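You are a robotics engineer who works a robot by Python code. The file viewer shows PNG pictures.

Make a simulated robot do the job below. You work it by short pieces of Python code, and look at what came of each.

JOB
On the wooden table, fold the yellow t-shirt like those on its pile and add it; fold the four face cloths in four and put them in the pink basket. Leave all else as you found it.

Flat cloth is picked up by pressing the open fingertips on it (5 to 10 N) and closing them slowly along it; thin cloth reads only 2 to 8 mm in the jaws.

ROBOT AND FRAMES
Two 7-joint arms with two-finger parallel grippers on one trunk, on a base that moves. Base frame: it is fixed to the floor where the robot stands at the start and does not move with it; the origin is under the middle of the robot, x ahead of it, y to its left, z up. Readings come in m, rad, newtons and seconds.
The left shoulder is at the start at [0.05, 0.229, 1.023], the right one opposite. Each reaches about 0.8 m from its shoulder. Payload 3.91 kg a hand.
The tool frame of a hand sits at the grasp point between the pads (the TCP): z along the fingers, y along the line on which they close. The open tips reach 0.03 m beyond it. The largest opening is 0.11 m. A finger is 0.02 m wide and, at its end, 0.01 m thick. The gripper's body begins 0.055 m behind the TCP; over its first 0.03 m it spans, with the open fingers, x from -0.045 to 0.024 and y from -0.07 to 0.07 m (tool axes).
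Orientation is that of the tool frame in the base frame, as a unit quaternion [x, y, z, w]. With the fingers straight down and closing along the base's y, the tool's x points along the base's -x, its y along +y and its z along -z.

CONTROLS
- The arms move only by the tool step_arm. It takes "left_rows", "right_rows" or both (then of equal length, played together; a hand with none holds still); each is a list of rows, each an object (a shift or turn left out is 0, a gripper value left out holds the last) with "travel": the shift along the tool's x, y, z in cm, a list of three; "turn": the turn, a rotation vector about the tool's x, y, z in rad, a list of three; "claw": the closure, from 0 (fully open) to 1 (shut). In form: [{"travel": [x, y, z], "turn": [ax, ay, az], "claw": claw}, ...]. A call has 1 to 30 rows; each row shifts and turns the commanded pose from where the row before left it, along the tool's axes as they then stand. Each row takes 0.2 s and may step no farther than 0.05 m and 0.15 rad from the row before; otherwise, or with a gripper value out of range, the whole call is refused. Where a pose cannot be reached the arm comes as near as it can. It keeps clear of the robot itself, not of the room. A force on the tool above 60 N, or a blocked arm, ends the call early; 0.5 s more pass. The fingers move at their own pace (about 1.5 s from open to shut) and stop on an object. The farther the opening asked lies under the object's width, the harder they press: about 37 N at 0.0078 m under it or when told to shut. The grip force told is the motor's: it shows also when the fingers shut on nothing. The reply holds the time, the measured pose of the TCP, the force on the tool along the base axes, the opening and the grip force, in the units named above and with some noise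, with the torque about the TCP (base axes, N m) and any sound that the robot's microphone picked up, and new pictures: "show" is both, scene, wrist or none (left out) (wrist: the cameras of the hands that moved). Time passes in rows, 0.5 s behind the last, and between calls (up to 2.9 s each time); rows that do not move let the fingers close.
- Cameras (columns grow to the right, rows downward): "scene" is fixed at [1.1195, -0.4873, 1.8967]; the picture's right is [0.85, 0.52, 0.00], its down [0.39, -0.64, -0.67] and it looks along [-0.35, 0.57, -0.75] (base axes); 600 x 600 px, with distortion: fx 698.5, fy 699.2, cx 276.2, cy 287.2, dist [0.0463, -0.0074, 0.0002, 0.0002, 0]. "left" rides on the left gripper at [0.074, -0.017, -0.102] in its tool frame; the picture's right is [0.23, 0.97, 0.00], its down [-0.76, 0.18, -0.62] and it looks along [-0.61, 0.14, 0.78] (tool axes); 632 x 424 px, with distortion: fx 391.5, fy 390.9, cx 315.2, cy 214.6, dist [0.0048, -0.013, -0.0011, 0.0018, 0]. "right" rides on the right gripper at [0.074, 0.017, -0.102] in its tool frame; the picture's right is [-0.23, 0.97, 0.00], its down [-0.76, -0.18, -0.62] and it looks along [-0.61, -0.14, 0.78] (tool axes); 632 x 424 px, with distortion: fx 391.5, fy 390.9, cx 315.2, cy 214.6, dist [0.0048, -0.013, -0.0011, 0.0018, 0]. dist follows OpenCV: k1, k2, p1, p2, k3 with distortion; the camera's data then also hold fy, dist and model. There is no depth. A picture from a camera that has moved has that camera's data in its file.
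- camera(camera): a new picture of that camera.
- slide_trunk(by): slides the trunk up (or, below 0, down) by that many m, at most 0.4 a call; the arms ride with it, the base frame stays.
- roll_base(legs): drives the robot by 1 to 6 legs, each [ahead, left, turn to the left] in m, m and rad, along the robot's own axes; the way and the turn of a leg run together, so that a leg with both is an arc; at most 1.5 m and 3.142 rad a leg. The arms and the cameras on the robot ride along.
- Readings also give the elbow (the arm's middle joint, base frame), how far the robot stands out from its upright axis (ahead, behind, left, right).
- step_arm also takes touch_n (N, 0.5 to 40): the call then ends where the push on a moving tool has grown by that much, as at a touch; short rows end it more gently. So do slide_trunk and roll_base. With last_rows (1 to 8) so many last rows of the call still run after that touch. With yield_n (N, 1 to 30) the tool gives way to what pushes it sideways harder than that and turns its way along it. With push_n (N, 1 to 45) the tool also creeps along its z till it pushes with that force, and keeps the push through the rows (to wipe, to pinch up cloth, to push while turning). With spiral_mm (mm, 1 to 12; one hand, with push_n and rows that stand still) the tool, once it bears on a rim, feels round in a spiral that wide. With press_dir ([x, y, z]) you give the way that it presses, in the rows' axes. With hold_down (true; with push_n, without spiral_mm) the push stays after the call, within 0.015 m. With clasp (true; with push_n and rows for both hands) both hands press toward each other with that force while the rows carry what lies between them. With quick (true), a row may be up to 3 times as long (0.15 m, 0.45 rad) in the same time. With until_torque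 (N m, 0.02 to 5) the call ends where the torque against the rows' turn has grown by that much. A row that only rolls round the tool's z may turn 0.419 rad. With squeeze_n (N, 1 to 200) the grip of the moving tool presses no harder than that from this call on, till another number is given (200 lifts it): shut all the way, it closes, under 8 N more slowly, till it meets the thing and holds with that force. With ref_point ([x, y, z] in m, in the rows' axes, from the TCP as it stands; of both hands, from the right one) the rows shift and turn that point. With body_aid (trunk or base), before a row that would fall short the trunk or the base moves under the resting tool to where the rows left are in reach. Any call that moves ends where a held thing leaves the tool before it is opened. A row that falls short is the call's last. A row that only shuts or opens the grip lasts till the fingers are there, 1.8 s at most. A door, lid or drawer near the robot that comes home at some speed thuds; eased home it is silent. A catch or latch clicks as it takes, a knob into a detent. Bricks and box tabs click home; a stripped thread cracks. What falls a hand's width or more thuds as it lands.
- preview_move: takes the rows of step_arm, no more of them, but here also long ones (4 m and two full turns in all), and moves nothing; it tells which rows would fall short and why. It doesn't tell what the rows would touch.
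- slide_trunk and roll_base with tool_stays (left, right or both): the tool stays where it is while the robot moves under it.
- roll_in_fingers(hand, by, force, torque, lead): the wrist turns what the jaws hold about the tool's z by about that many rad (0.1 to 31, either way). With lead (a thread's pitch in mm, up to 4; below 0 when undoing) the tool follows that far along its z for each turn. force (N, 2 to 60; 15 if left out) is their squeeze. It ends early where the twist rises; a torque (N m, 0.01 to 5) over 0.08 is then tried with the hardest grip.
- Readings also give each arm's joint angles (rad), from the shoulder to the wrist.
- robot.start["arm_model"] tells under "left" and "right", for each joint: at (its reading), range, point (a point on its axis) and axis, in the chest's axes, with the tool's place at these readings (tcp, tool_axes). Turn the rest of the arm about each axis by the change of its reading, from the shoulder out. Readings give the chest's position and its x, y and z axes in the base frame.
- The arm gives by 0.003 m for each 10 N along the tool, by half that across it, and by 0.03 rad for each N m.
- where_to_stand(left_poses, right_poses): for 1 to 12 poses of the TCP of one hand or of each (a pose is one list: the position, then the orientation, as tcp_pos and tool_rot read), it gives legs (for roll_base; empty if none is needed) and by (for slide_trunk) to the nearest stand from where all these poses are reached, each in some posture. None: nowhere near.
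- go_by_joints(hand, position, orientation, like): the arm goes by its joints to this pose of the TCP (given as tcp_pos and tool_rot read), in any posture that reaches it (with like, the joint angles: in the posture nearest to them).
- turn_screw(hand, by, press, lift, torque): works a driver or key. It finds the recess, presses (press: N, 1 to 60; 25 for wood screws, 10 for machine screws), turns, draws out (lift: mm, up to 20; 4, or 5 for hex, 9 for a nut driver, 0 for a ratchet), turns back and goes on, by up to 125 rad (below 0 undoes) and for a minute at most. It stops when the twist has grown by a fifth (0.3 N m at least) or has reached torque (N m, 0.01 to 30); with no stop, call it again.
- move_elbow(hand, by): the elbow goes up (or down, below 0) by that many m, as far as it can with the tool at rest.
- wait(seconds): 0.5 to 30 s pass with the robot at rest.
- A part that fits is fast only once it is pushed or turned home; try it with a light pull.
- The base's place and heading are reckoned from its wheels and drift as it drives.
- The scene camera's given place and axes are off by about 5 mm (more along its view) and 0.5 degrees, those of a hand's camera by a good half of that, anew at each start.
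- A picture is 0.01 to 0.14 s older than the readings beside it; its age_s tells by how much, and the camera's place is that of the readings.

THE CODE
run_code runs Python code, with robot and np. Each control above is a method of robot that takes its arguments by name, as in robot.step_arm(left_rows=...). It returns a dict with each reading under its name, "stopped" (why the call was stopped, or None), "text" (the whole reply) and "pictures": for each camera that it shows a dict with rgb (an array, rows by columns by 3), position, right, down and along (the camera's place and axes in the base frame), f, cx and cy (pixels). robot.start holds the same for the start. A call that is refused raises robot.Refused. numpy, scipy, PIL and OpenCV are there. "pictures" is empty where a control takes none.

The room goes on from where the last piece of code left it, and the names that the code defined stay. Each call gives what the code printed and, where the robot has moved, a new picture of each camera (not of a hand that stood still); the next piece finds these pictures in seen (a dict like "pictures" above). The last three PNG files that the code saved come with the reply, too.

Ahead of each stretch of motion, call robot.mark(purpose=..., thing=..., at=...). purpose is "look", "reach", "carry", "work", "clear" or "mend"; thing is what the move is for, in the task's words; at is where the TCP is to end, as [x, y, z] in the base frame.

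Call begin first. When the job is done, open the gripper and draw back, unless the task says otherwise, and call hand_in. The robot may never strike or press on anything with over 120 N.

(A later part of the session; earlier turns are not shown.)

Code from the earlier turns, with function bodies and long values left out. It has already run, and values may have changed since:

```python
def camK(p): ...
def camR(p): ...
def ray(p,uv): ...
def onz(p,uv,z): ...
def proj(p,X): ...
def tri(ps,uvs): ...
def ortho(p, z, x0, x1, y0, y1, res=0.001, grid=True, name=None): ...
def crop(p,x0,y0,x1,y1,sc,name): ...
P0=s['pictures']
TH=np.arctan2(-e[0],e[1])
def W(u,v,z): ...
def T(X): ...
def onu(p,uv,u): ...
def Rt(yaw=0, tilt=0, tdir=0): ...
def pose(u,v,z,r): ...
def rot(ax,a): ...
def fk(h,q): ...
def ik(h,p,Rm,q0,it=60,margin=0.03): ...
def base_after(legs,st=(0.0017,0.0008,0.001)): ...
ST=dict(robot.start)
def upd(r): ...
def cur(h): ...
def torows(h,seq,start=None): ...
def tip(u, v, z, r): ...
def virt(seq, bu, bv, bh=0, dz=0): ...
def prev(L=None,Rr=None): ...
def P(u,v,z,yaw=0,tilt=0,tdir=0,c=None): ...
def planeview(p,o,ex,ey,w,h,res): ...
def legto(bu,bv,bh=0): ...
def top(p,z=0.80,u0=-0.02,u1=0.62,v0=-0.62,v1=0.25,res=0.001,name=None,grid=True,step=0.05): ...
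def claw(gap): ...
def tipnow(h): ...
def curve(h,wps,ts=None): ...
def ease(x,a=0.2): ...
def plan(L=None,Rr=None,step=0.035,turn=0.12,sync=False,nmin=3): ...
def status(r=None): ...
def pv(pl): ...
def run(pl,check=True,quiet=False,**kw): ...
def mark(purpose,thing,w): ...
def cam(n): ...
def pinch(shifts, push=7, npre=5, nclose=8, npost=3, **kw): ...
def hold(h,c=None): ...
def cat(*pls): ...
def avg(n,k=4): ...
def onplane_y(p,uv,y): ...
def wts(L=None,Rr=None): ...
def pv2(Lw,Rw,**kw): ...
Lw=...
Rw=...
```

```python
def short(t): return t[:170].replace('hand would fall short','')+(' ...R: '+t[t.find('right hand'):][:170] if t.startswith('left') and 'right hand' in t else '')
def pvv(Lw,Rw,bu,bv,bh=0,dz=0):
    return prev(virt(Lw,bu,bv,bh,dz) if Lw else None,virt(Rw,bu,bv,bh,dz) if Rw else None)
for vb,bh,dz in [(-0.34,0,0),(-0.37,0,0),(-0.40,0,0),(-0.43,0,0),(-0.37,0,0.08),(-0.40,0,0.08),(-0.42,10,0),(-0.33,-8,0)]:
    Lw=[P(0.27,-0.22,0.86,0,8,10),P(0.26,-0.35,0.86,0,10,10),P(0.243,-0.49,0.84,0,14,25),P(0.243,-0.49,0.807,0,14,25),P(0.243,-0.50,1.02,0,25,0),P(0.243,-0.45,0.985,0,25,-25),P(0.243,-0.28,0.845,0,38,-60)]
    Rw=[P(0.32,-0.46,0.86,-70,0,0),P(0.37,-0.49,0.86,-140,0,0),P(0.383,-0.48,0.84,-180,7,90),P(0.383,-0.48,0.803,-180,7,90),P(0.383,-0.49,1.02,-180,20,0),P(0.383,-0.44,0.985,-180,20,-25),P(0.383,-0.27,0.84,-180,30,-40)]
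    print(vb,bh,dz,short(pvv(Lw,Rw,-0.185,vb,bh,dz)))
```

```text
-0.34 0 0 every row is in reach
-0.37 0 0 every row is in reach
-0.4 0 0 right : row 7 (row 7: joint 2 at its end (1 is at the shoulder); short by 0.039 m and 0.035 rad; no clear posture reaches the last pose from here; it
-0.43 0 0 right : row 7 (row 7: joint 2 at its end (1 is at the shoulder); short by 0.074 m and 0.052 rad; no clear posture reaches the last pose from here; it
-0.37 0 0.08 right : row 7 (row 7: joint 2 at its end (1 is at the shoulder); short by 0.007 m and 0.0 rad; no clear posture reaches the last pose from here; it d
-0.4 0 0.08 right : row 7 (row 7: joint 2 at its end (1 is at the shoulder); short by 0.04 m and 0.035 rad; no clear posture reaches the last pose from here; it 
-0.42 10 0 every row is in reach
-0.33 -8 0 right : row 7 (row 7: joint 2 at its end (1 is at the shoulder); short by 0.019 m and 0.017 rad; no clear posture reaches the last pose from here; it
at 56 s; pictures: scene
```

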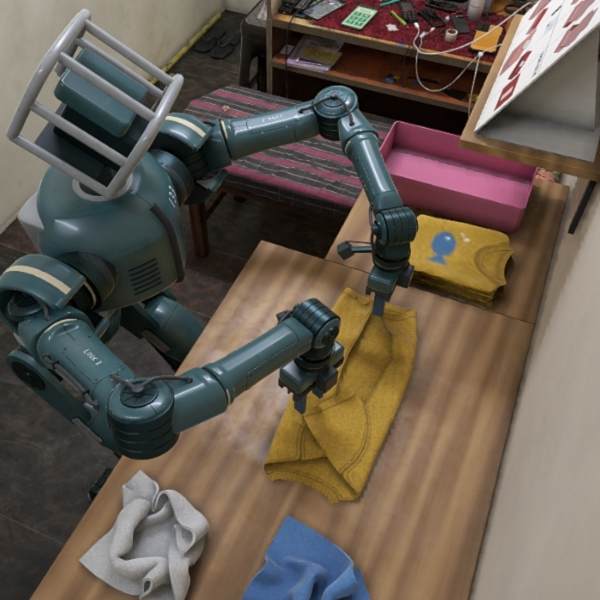

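```python
c=claw(0.025)
Lw=[P(0.325,-0.118,0.836,0,0,c=c),P(0.333,-0.118,0.8135,0,0),P(0.35,-0.118,0.8135,0,0),P(0.368,-0.117,0.814,0,0),P(0.372,-0.117,0.83,0,0),P(0.35,-0.16,0.865,0,0)]
mark('work','yellow t-shirt',Lw[-1])
r=run(plan(Lw,None,step=0.014))
top(cam('scene'),z=0.803,name='a.png',res=0.0006,v1=0.05,u0=0.1);
```

```text
left tip [ 0.3505 -0.1596  0.8654] F [0.0, -0.1, -0.2] gap 0.0253 grip 0.1 q [1.83, 0.41, -1.8, 1.26, -1.3, 1.53, -2.32] elb [0.13 0.05 1.09]
right tip [ 0.2567 -0.3734  0.8347] F [0.1, 0.1, 0.2] gap 0.0349 grip 0.0 q [1.83, 0.48, -1.8, 1.7, -1.35, 1.44, -1.61] elb [ 0.13 -0.64  1.09]
t 60.5 stopped: None
  > left joints allow a turn about the tool's z of: [0.698, -5.585]
at 60 s; pictures: scene, left, a.png
```

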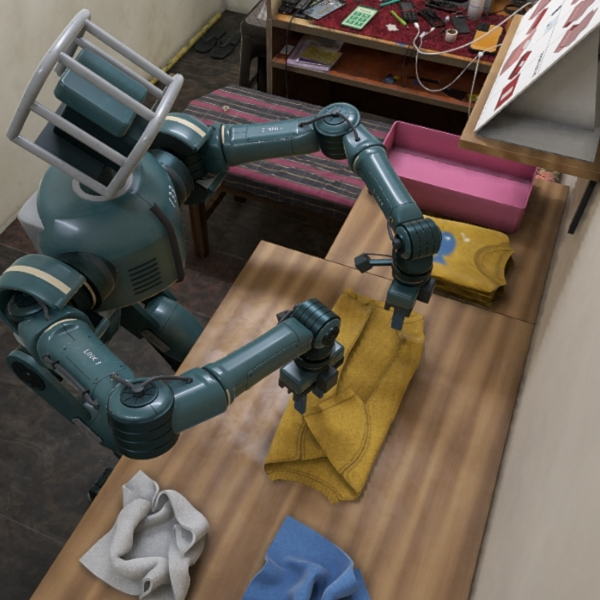

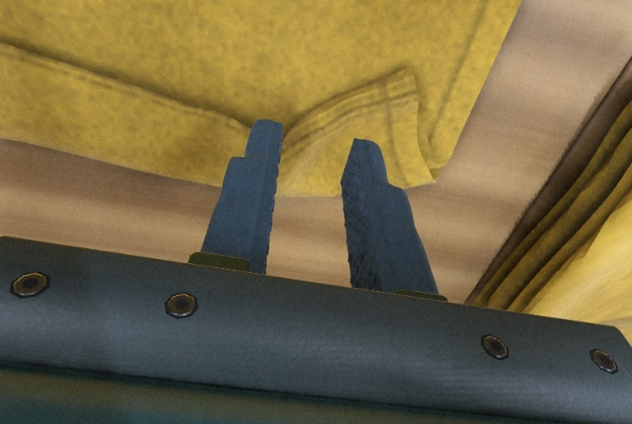

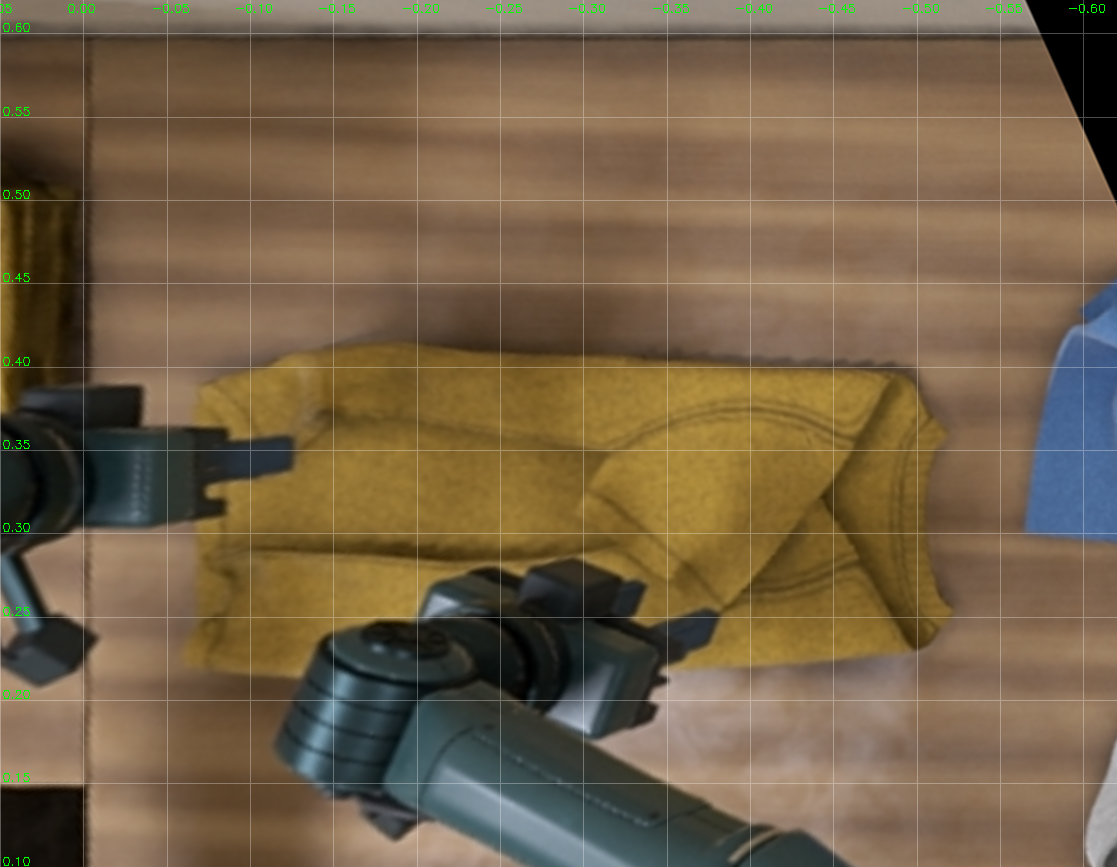

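```python
mark('reach','yellow t-shirt',P(0.383,-0.48,0.84))
r=upd(robot.roll_base(legs=[legto(-0.187,-0.35)]));print(r['stopped'],T([*ST['robot x, y, heading'][:2],0]),np.degrees(ST['robot x, y, heading'][2]-TH))
c=claw(0.038)
Lw=[P(0.31,-0.28,0.868,0,5,10),P(0.26,-0.38,0.865,0,11,15,c=c),P(0.238,-0.495,0.842,0,14,25,c=c)]
Rw=[P(0.32,-0.47,0.865,-70,0,0),P(0.37,-0.485,0.865,-135,3,90,c=c),P(0.385,-0.475,0.84,-180,7,90,c=c)]
pl=plan(Lw,Rw,sync=True,turn=0.145);print(len(pl['left']))
r=run(pl)
S8={h:cam(h) for h in('left','right','scene')}
top(S8['left'],z=0.808,name='a.png',res=0.0003,v1=-0.38,v0=-0.62,u0=0.14,u1=0.38)
top(S8['right'],z=0.803,name='b.png',res=0.0003,v1=-0.36,v0=-0.60,u0=0.24,u1=0.48);
```

```text
None [-0.18842739 -0.34563044  0.        ] 0.17470389665168146
25
left tip [ 0.2379 -0.495   0.842 ] F [-0.1, 0.2, 0.0] gap 0.0366 grip 0.1 q [1.87, -0.28, -1.79, 1.26, -1.43, 1.47, -1.63] elb [ 0.14 -0.22  1.1 ]
right tip [ 0.3855 -0.475   0.8403] F [-0.2, 0.2, 0.2] gap 0.0379 grip 0.1 q [1.86, 0.39, -1.98, 1.18, -1.11, 1.34, 0.68] elb [ 0.14 -0.68  1.1 ]
t 67.3 stopped: None
  > left joints allow a turn about the tool's z of: [1.222, -4.363]
  > right joints allow a turn about the tool's z of: [2.443, -3.665]
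at 67 s; pictures: scene, right, left, a.png, b.png
```

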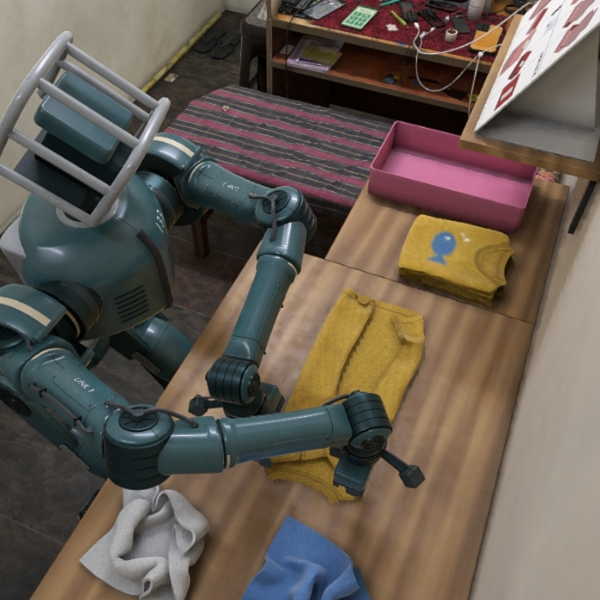

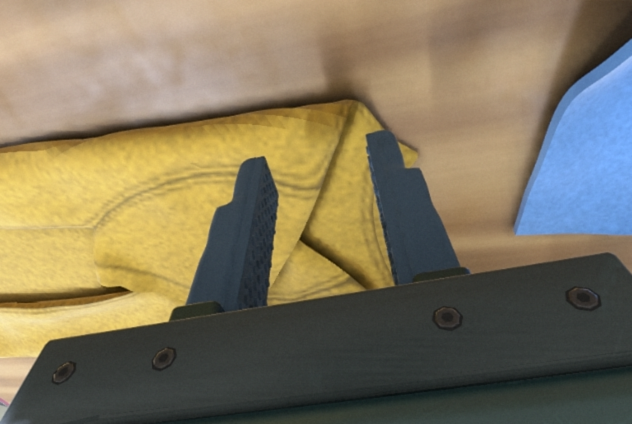

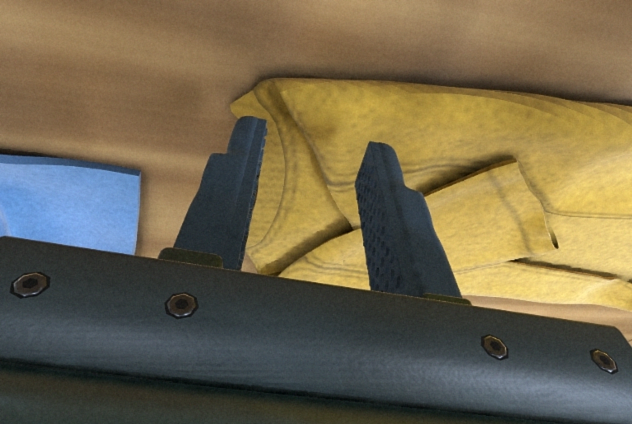

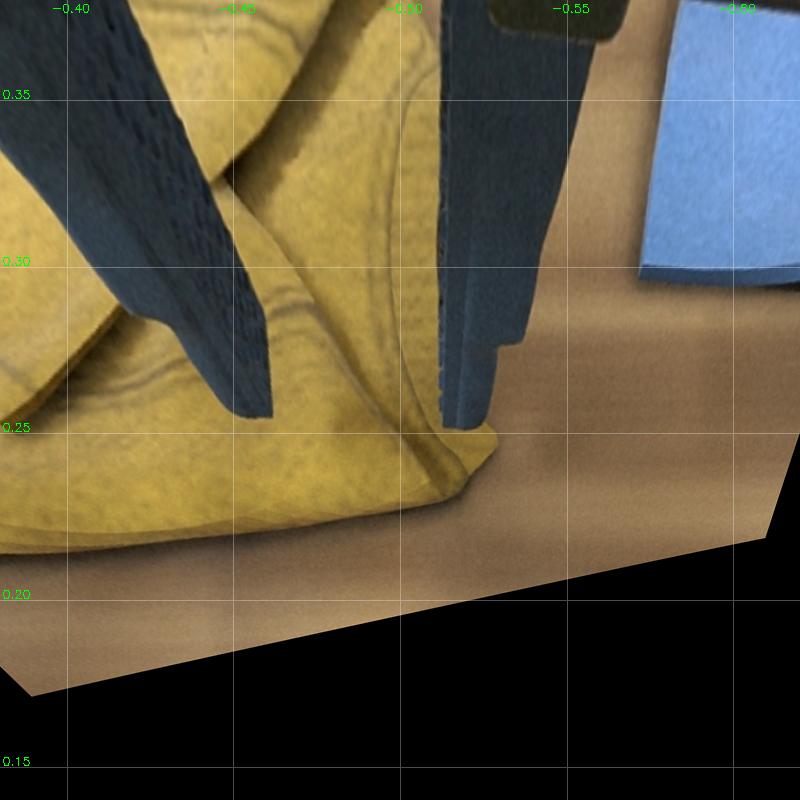

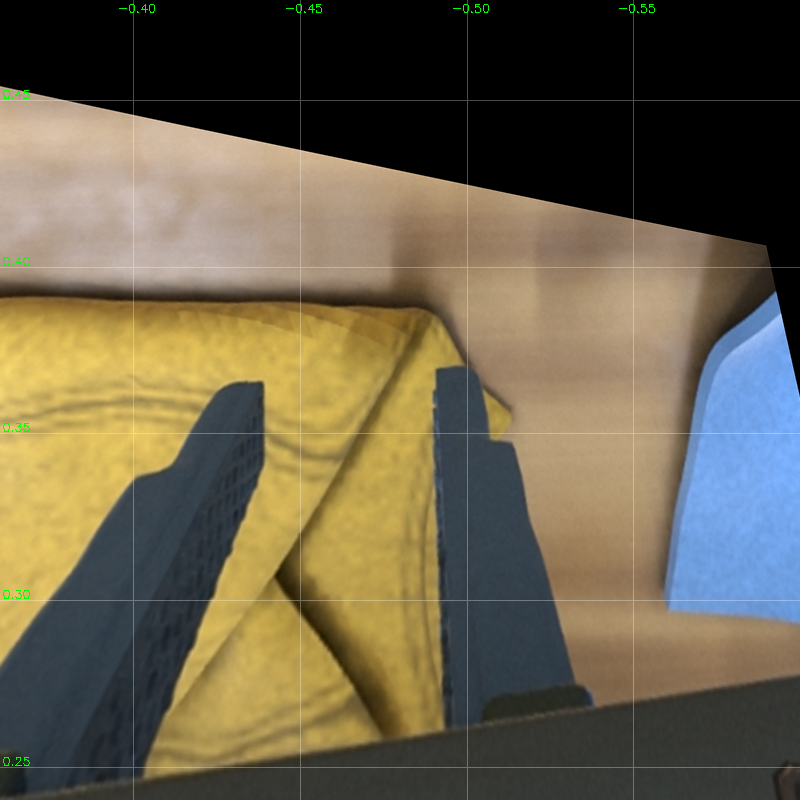

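```python
gl=P(0.246,-0.498,0.815,0,13,25);gr=P(0.375,-0.473,0.810,-180,6,90)
mark('reach','yellow t-shirt',gr)
run(plan([gl],[gr],step=0.012),quiet=True)
r=pinch({'left':(0.0,0.013),'right':(0,0.013)},push=7,nclose=7)
```

```text
left tip [ 0.2483 -0.486   0.8086] F [1.0, -1.6, 7.9] gap 0.0059 grip 5.3 q [1.81, -0.26, -1.84, 1.26, -1.47, 1.41, -1.64] elb [ 0.15 -0.22  1.09]
right tip [ 0.3755 -0.459   0.8018] F [-0.6, -2.0, 6.3] gap 0.0067 grip 9.0 q [1.81, 0.37, -2.0, 1.22, -1.16, 1.26, 0.75] elb [ 0.15 -0.67  1.08]
t 72.4 stopped: None
  > left joints allow a turn about the tool's z of: [1.222, -4.712]
  > right joints allow a turn about the tool's z of: [2.443, -3.665]
at 72 s; pictures: scene, right, left
```

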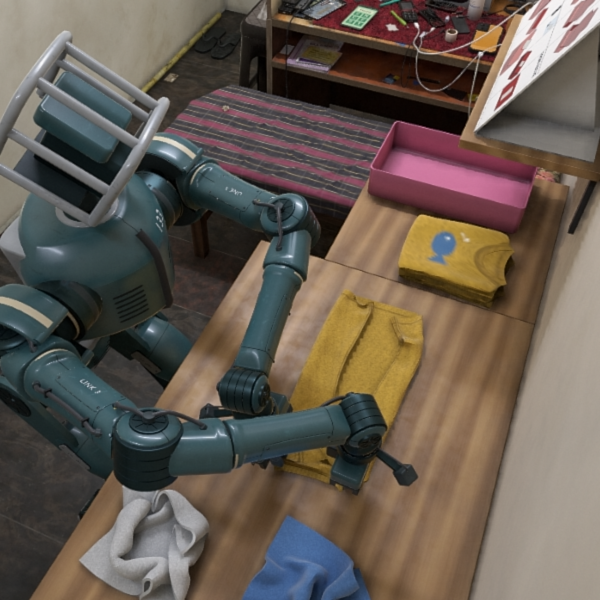

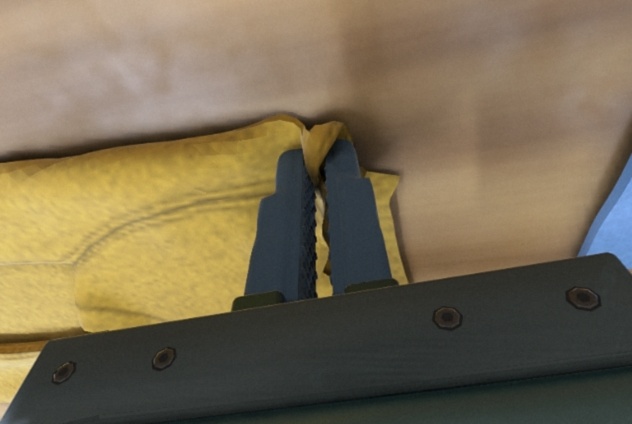

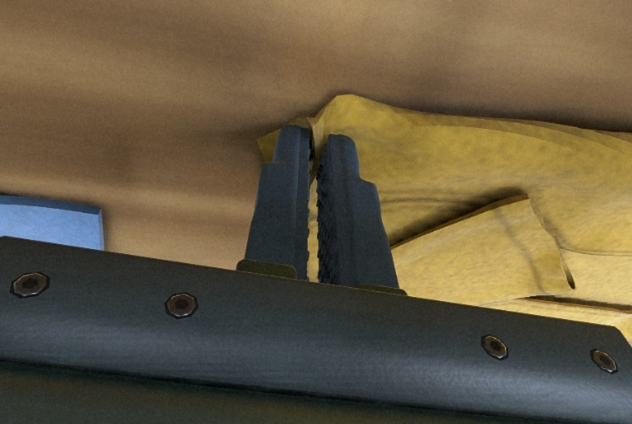

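```python
Lw=[P(0.247,-0.482,0.87,0,16,15),P(0.245,-0.492,0.96,0,21,5),P(0.243,-0.505,1.03,0,25,0)]
Rw=[P(0.376,-0.455,0.865,-180,7,50),P(0.376,-0.465,0.955,-180,13,10),P(0.376,-0.478,1.025,-180,18,0)]
pl=plan(Lw,Rw,sync=True,step=0.025);print(len(pl['left']))
mark('work','yellow t-shirt',Rw[-1])
r=run(pl)
top(cam('scene'),z=0.803,name='a.png',res=0.0006,v1=0.05,u0=0.1);
```

```text
12
left tip [ 0.2448 -0.5047  1.0266] F [0.5, 0.7, -0.3] gap 0.0027 grip 37.3 q [2.18, -0.24, -1.56, 1.2, -1.4, 1.61, -1.71] elb [ 0.11 -0.21  1.19]
right tip [ 0.3768 -0.4772  1.0224] F [-0.7, -0.9, 0.5] gap 0.0064 grip 8.3 q [2.22, 0.42, -1.92, 1.33, -1.22, 1.46, 0.84] elb [ 0.1  -0.69  1.19]
t 75.3 stopped: None
  > left joints allow a turn about the tool's z of: [1.222, -1.571]
  > right joints allow a turn about the tool's z of: [2.269, -3.84]
at 75 s; pictures: scene, right, left, a.png
```

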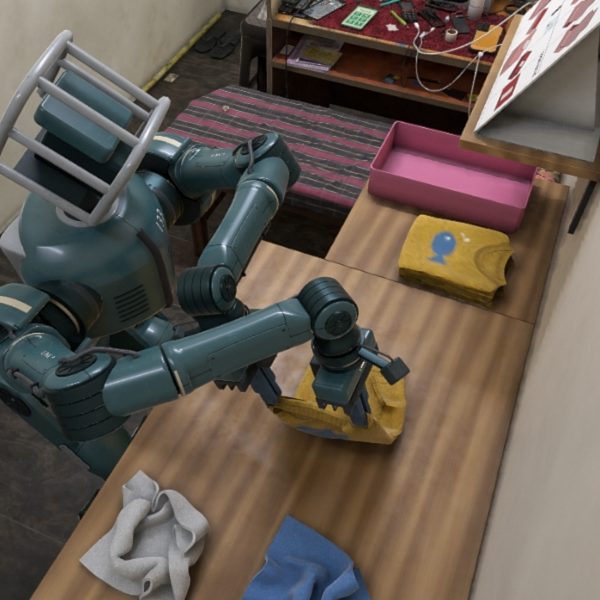

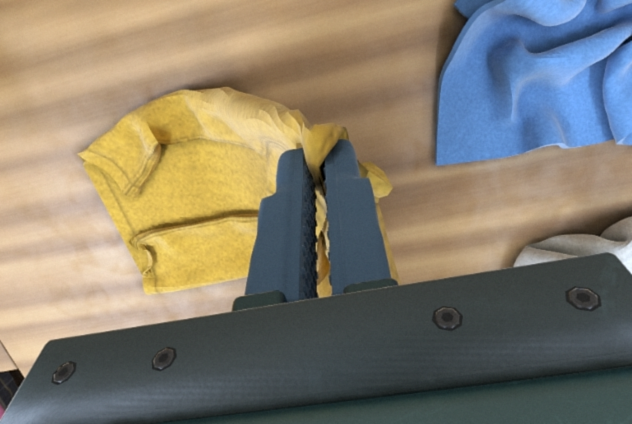

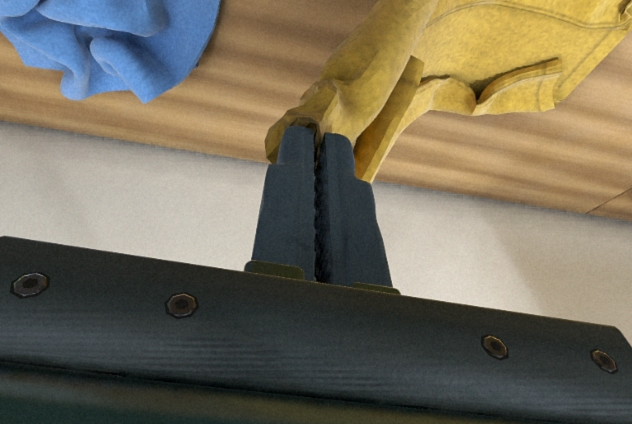

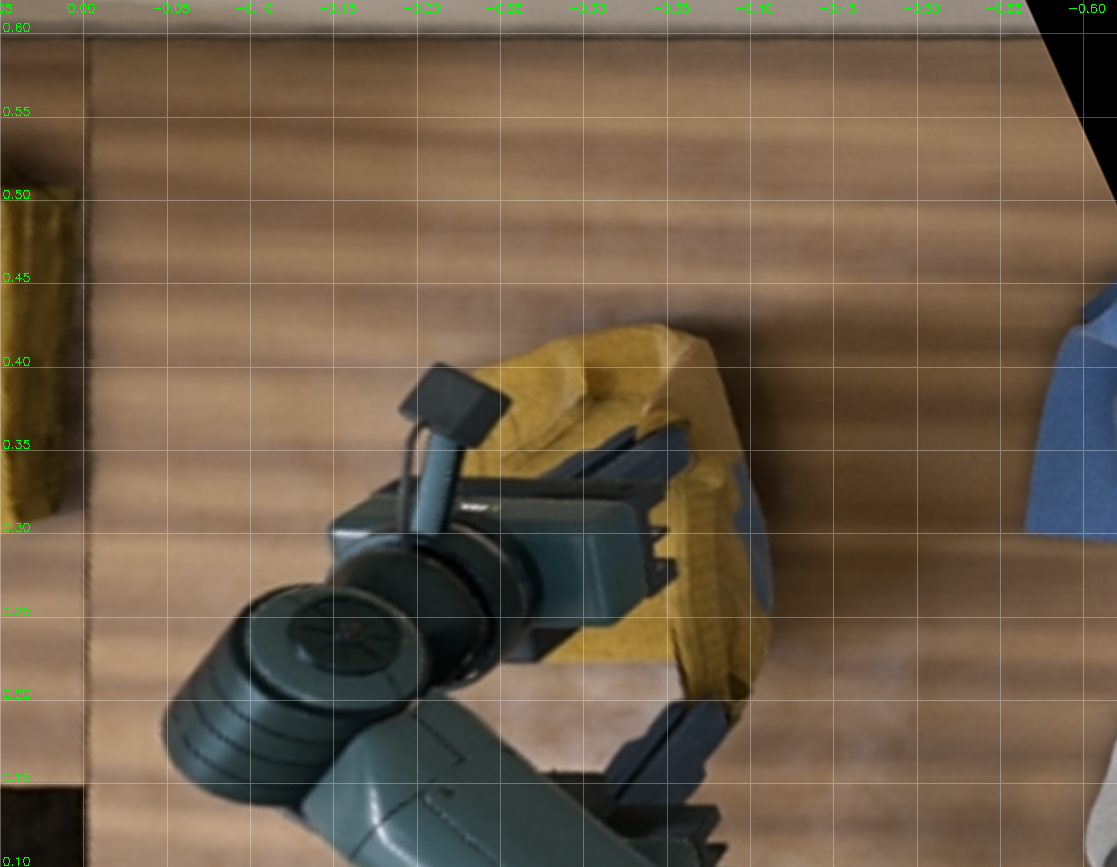

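```python
S9=dict(seen)
top(S9['right'],z=0.805,name='a.png',res=0.0005,v1=-0.1,v0=-0.9,u0=0.1,u1=0.58)
top(S9['left'],z=0.805,name='b.png',res=0.0005,v1=-0.1,v0=-0.9,u0=0.2,u1=0.62)
print(T(onz(S9['right'],[[79,154],[146,293],[115,225]],0.805)).round(3), T(onz(S9['left'],[[554,108],[628,30]],0.808)).round(3))
```

```text
[[ 0.378 -0.22   0.805]
 [ 0.214 -0.227  0.805]
 [ 0.299 -0.225  0.805]] [[ 0.382 -0.238  0.808]
 [ 0.287 -0.246  0.808]]
at 75 s; pictures: a.png, b.png
```

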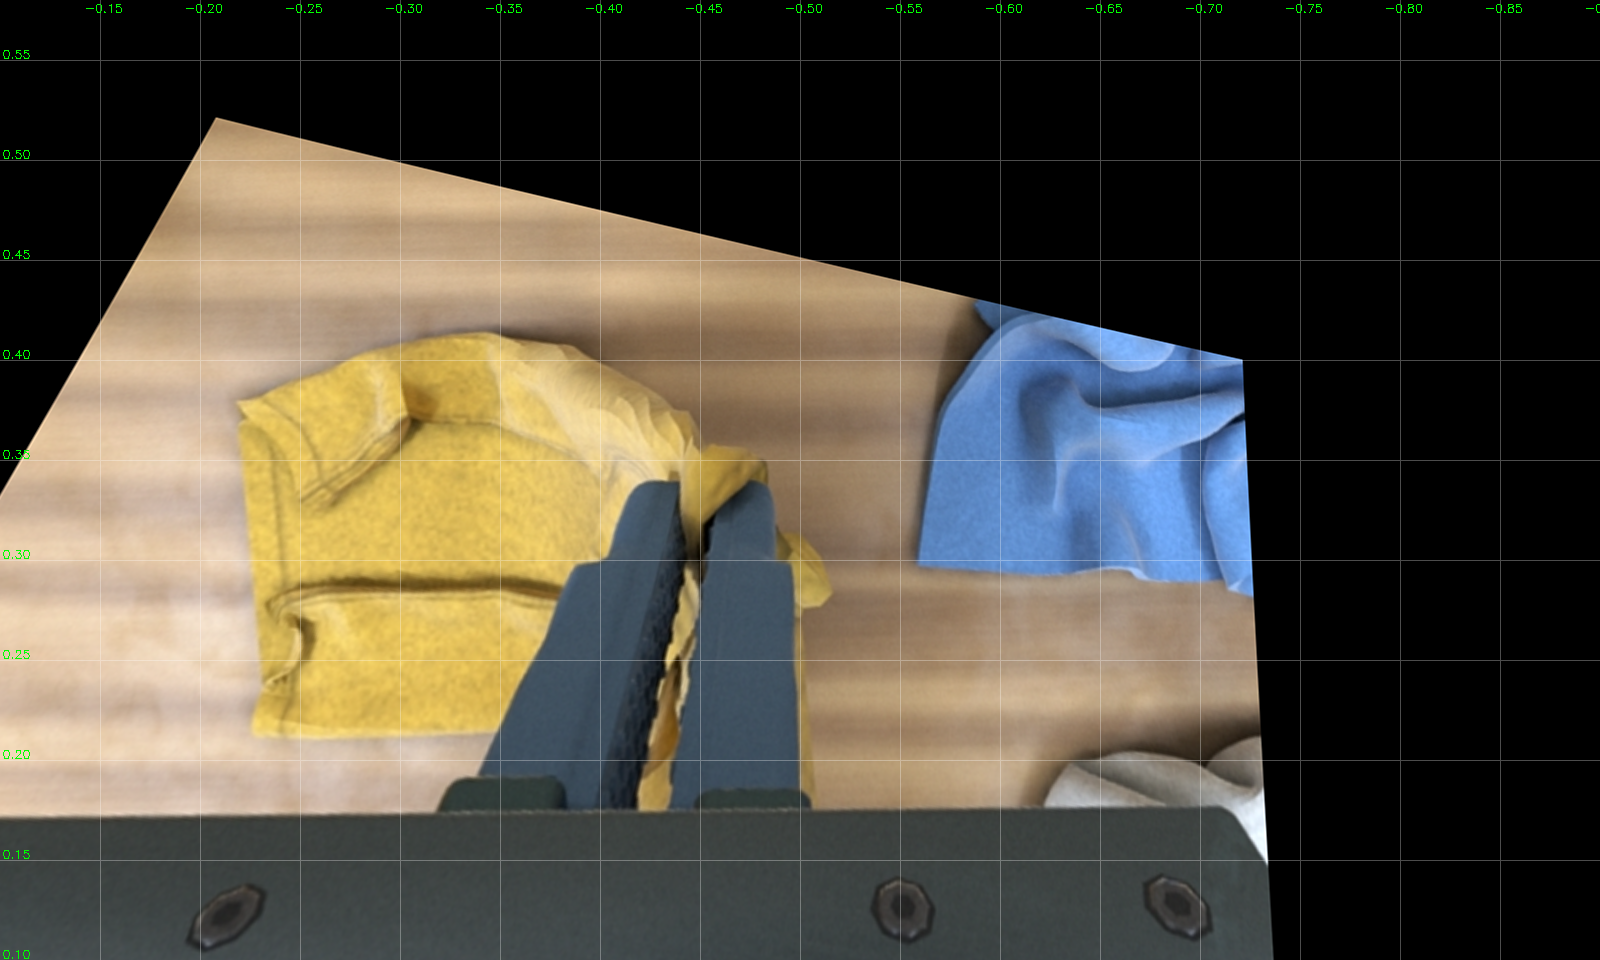

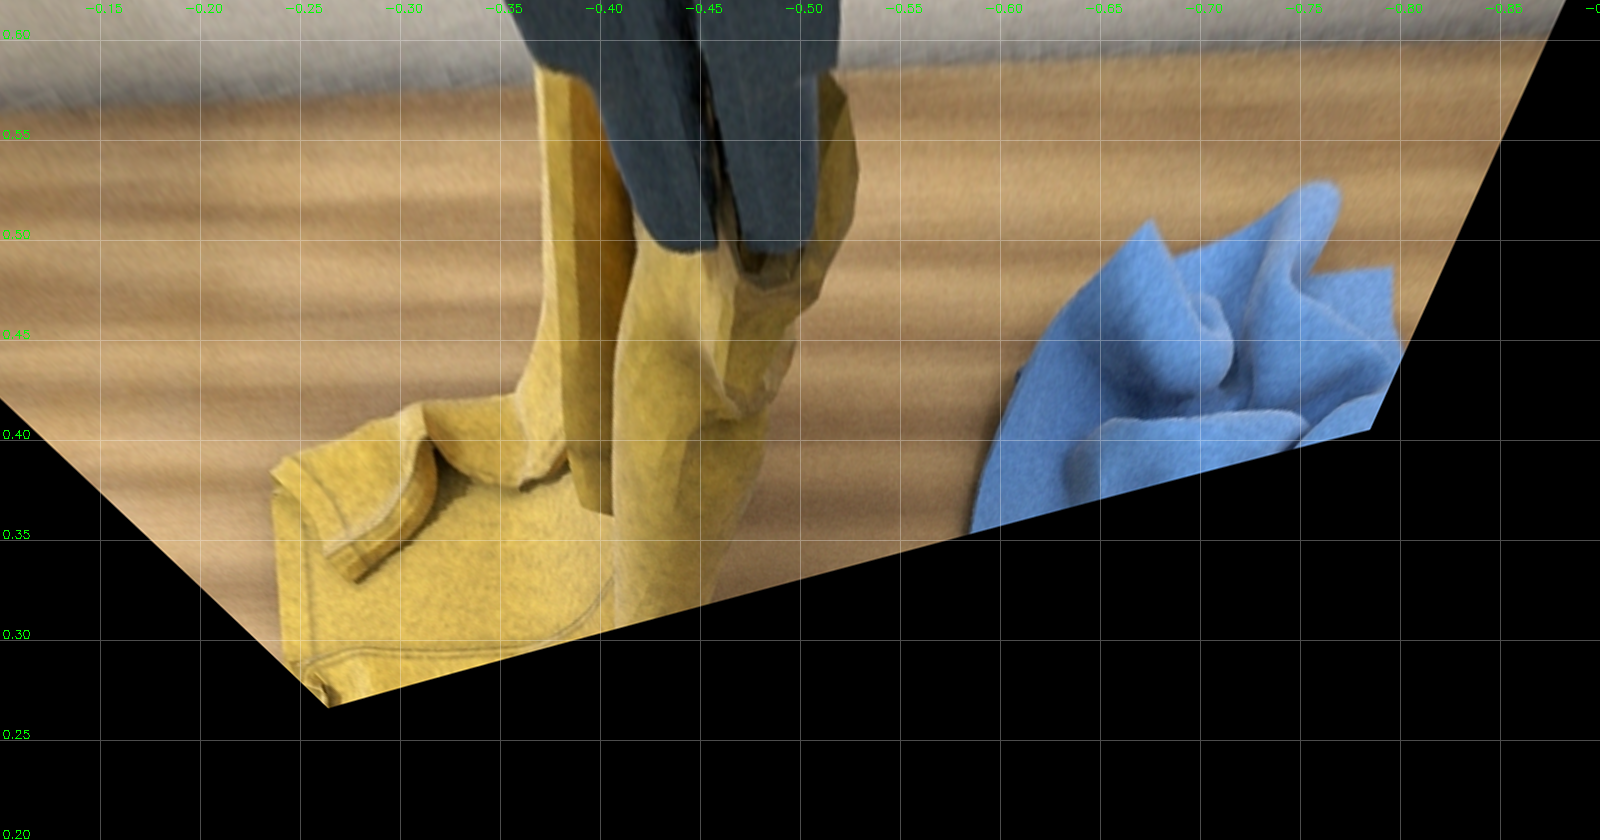

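```python
Lw=[P(0.241,-0.512,1.005,0,25,0),P(0.24,-0.50,0.982,0,25,-10),P(0.239,-0.45,0.972,0,26,-25),P(0.238,-0.395,0.94,0,29,-40)]
Rw=[P(0.374,-0.485,1.0,-180,18,0),P(0.373,-0.476,0.978,-180,18,-8),P(0.372,-0.43,0.968,-180,19,-20),P(0.371,-0.38,0.936,-180,22,-30)]
pl=plan(Lw,Rw,sync=True,step=0.02);print(len(pl['left']))
mark('work','yellow t-shirt',Rw[-1])
r=run(pl)
S9={h:cam(h) for h in('left','right','scene')}
top(S9['scene'],z=0.81,name='a.png',res=0.0006,v1=0.05,u0=0.1)
top(S9['right'],z=0.805,name='b.png',res=0.0005,v1=-0.1,v0=-0.6,u0=0.1,u1=0.58);
```

```text
12
left tip [ 0.2382 -0.3956  0.9393] F [1.0, 0.3, -0.2] gap 0.0026 grip 36.8 q [1.98, 0.37, -1.62, 1.95, -1.59, 1.2, -1.49] elb [ 0.13 -0.03  1.14]
right tip [ 0.3712 -0.3811  0.9356] F [-0.7, -0.7, 0.3] gap 0.0062 grip 7.5 q [2.12, 0.09, -2.01, 1.29, -1.32, 1.4, 1.09] elb [ 0.13 -0.59  1.18]
t 78.3 stopped: None
  > left joints allow a turn about the tool's z of: [1.396, -2.618]
  > right joints allow a turn about the tool's z of: [1.92, -4.014]
at 78 s; pictures: scene, right, left, a.png, b.png
```

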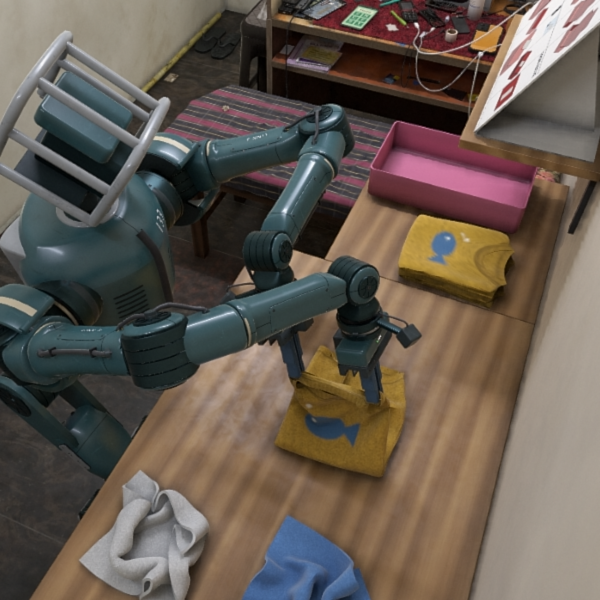

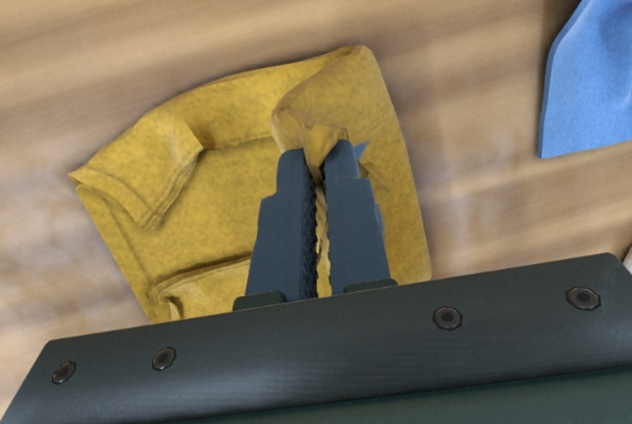

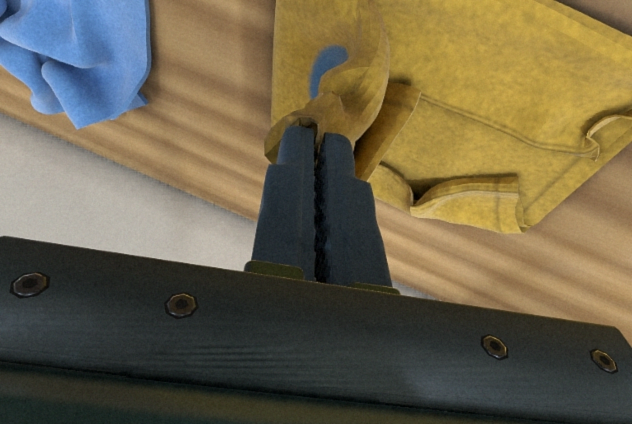

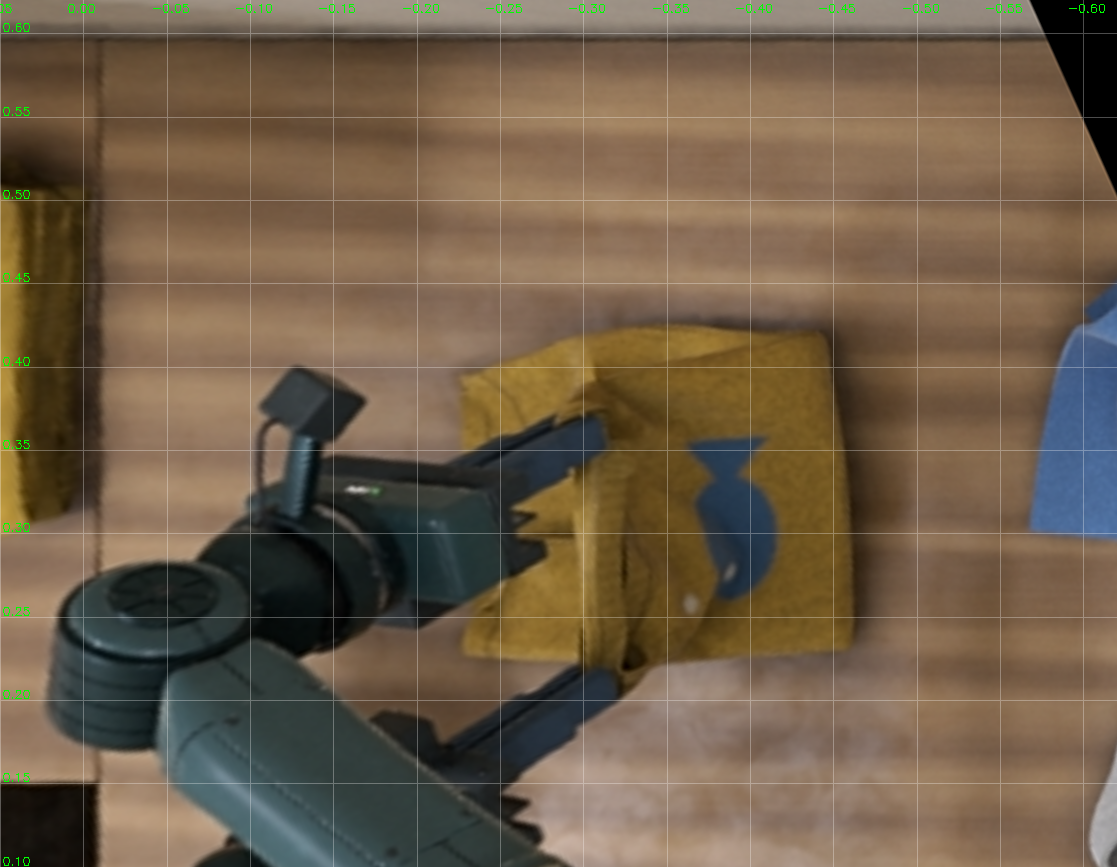

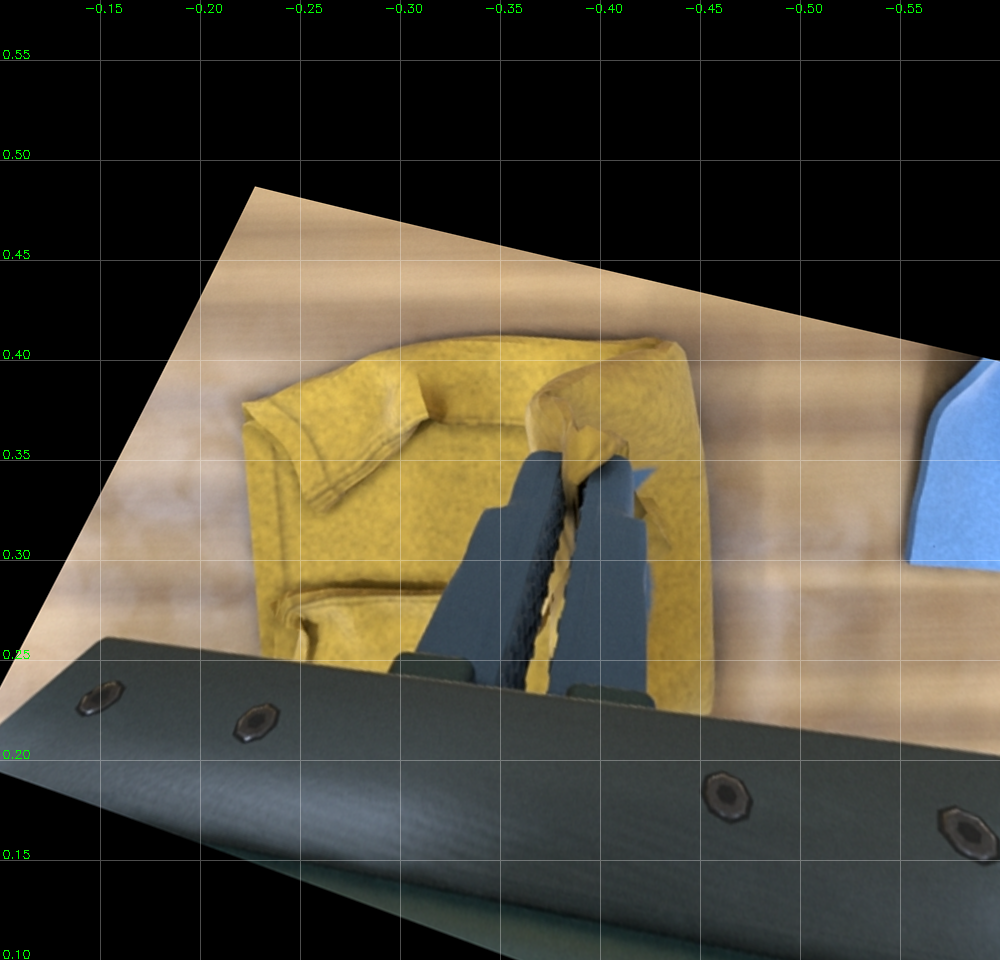

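```python
Lw=[P(0.238,-0.35,0.905,0,33,-50),P(0.238,-0.315,0.872,0,37,-58),P(0.238,-0.295,0.847,0,40,-62)]
Rw=[P(0.371,-0.338,0.90,-180,26,-36),P(0.371,-0.302,0.867,-180,30,-40),P(0.371,-0.283,0.842,-180,33,-42)]
pl=plan(Lw,Rw,sync=True,step=0.018);print(len(pl['left']))
mark('work','yellow t-shirt',Rw[-1])
r=run(pl)
S9={h:cam(h) for h in('left','right','scene')}
top(S9['scene'],z=0.815,name='a.png',res=0.0005,v1=-0.1,u0=0.1,u1=0.52)
top(S9['right'],z=0.815,name='b.png',res=0.0005,v1=-0.1,v0=-0.6,u0=0.1,u1=0.52);
```

```text
11
left tip [ 0.2381 -0.2946  0.847 ] F [1.5, 0.5, 0.0] gap 0.0026 grip 36.7 q [1.69, 0.9, -1.73, 2.19, -1.73, 0.8, -1.77] elb [0.07 0.11 1.04]
right tip [ 0.3706 -0.2828  0.8419] F [-1.3, -1.4, 0.8] gap 0.0062 grip 7.1 q [1.86, -0.34, -2.04, 0.93, -1.55, 1.5, 1.22] elb [ 0.14 -0.46  1.09]
t 81.1 stopped: None
  > left joints allow a turn about the tool's z of: [1.222, -1.571]
  > right joints allow a turn about the tool's z of: [1.745, -4.189]
at 81 s; pictures: scene, right, left, a.png, b.png
```

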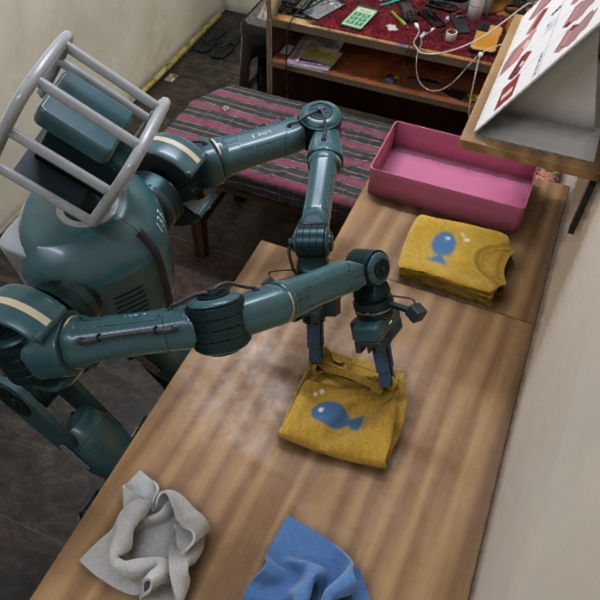

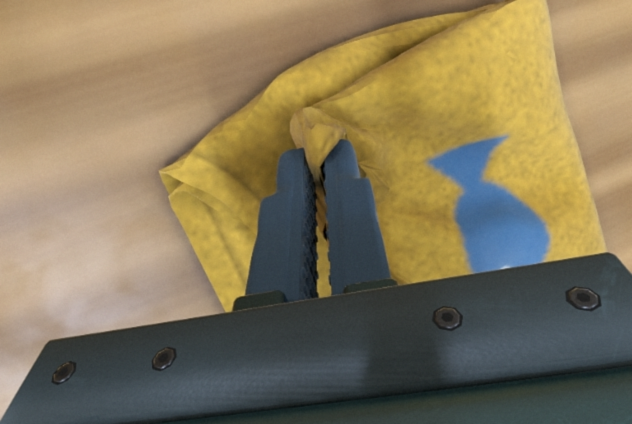

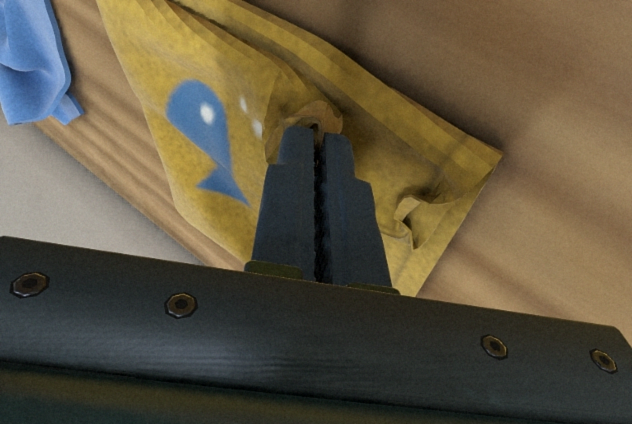

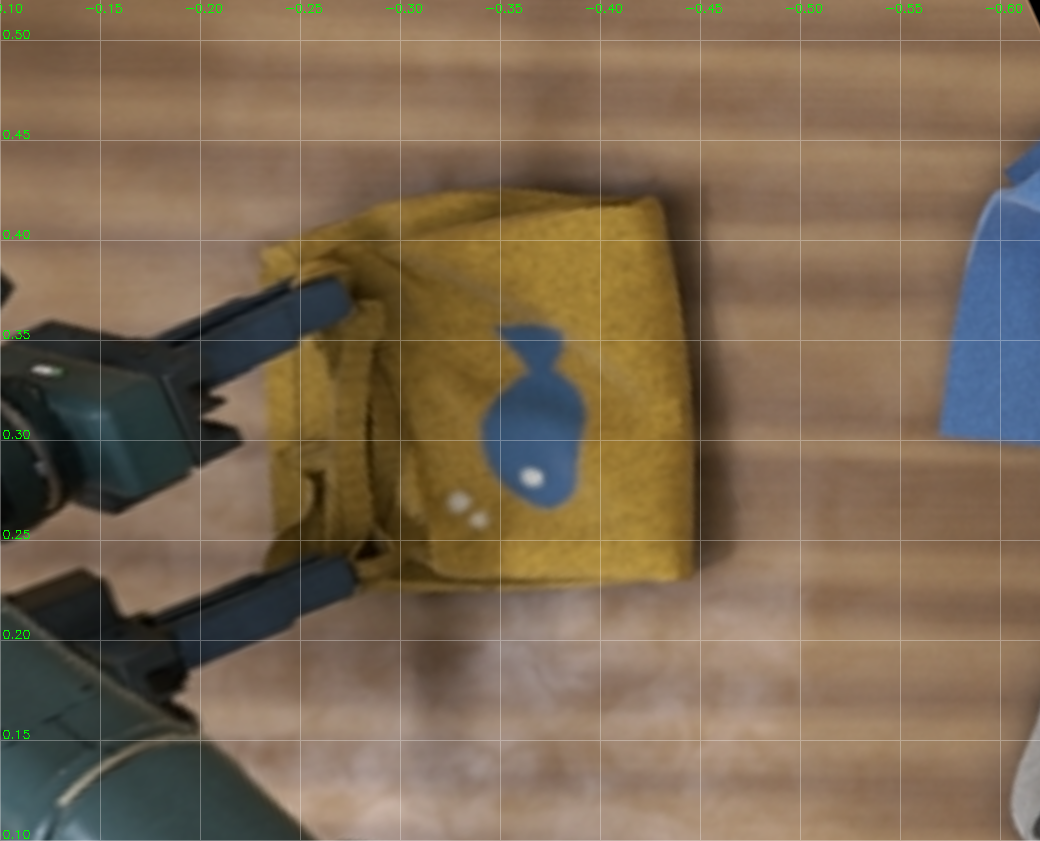

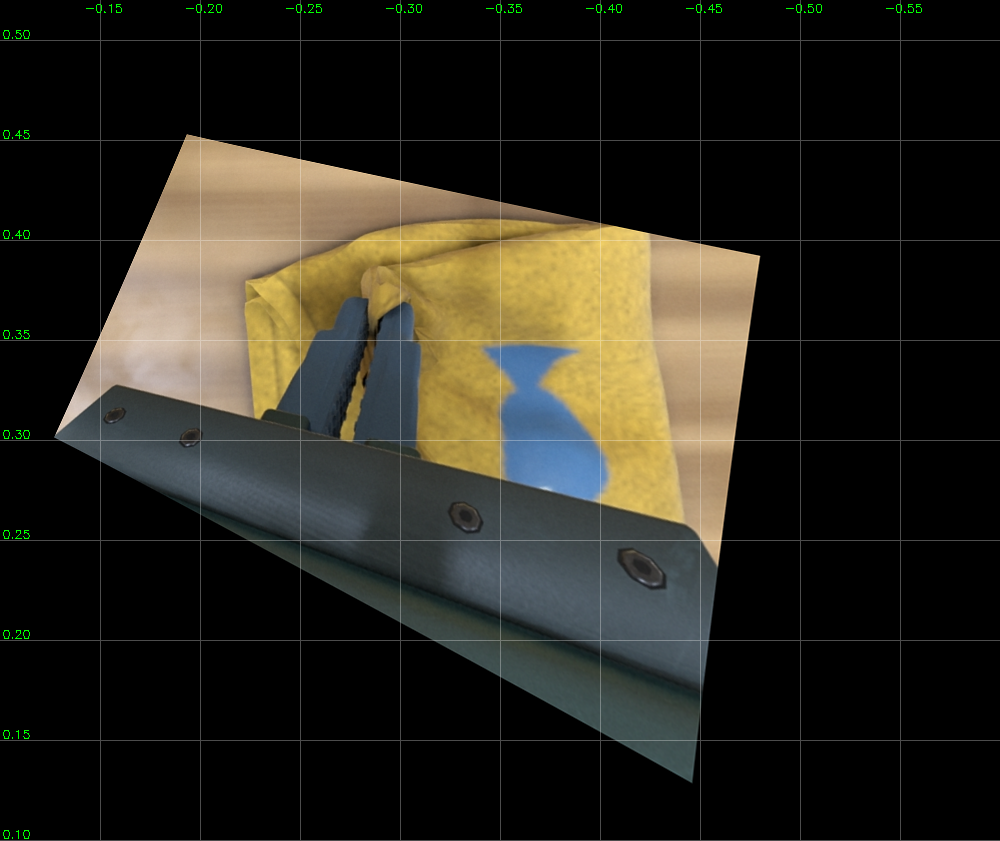

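```python
Lw=[P(0.238,-0.294,0.846,0,40,-62,c=claw(0.015)),P(0.239,-0.292,0.846,0,37,-57,c=claw(0.03)),P(0.24,-0.29,0.845,0,33,-49,c=claw(0.04)),P(0.241,-0.287,0.844,0,29,-40,c=claw(0.042)),P(0.242,-0.284,0.843,0,26,-29,c=claw(0.042))]
Rw=[P(0.371,-0.282,0.842,-180,33,-42,c=claw(0.018)),P(0.371,-0.281,0.842,-180,30,-38,c=claw(0.032)),P(0.371,-0.279,0.841,-180,26,-32,c=claw(0.04)),P(0.371,-0.276,0.840,-180,22,-24,c=claw(0.042)),P(0.371,-0.273,0.839,-180,19,-14,c=claw(0.042))]
mark('work','yellow t-shirt',Rw[-1])
r=run({'left':Lw,'right':Rw})
S9={h:cam(h) for h in('left','right','scene')}
crop(avg('scene'),265,320,425,480,6,'a.png')
```

```text
left tip [ 0.2422 -0.2837  0.843 ] F [-0.2, 0.1, 0.2] gap 0.0424 grip 0.0 q [1.82, 0.67, -1.77, 2.18, -1.83, 1.18, -1.56] elb [0.11 0.06 1.08]
right tip [ 0.3712 -0.2727  0.8388] F [0.4, -0.4, 0.6] gap 0.043 grip 0.1 q [1.84, -0.15, -1.92, 1.06, -1.48, 1.33, 1.2] elb [ 0.16 -0.51  1.1 ]
t 82.8 stopped: None
  > left joints allow a turn about the tool's z of: [1.396, -2.618]
  > right joints allow a turn about the tool's z of: [1.745, -4.189]
at 83 s; pictures: scene, right, left, a.png
```

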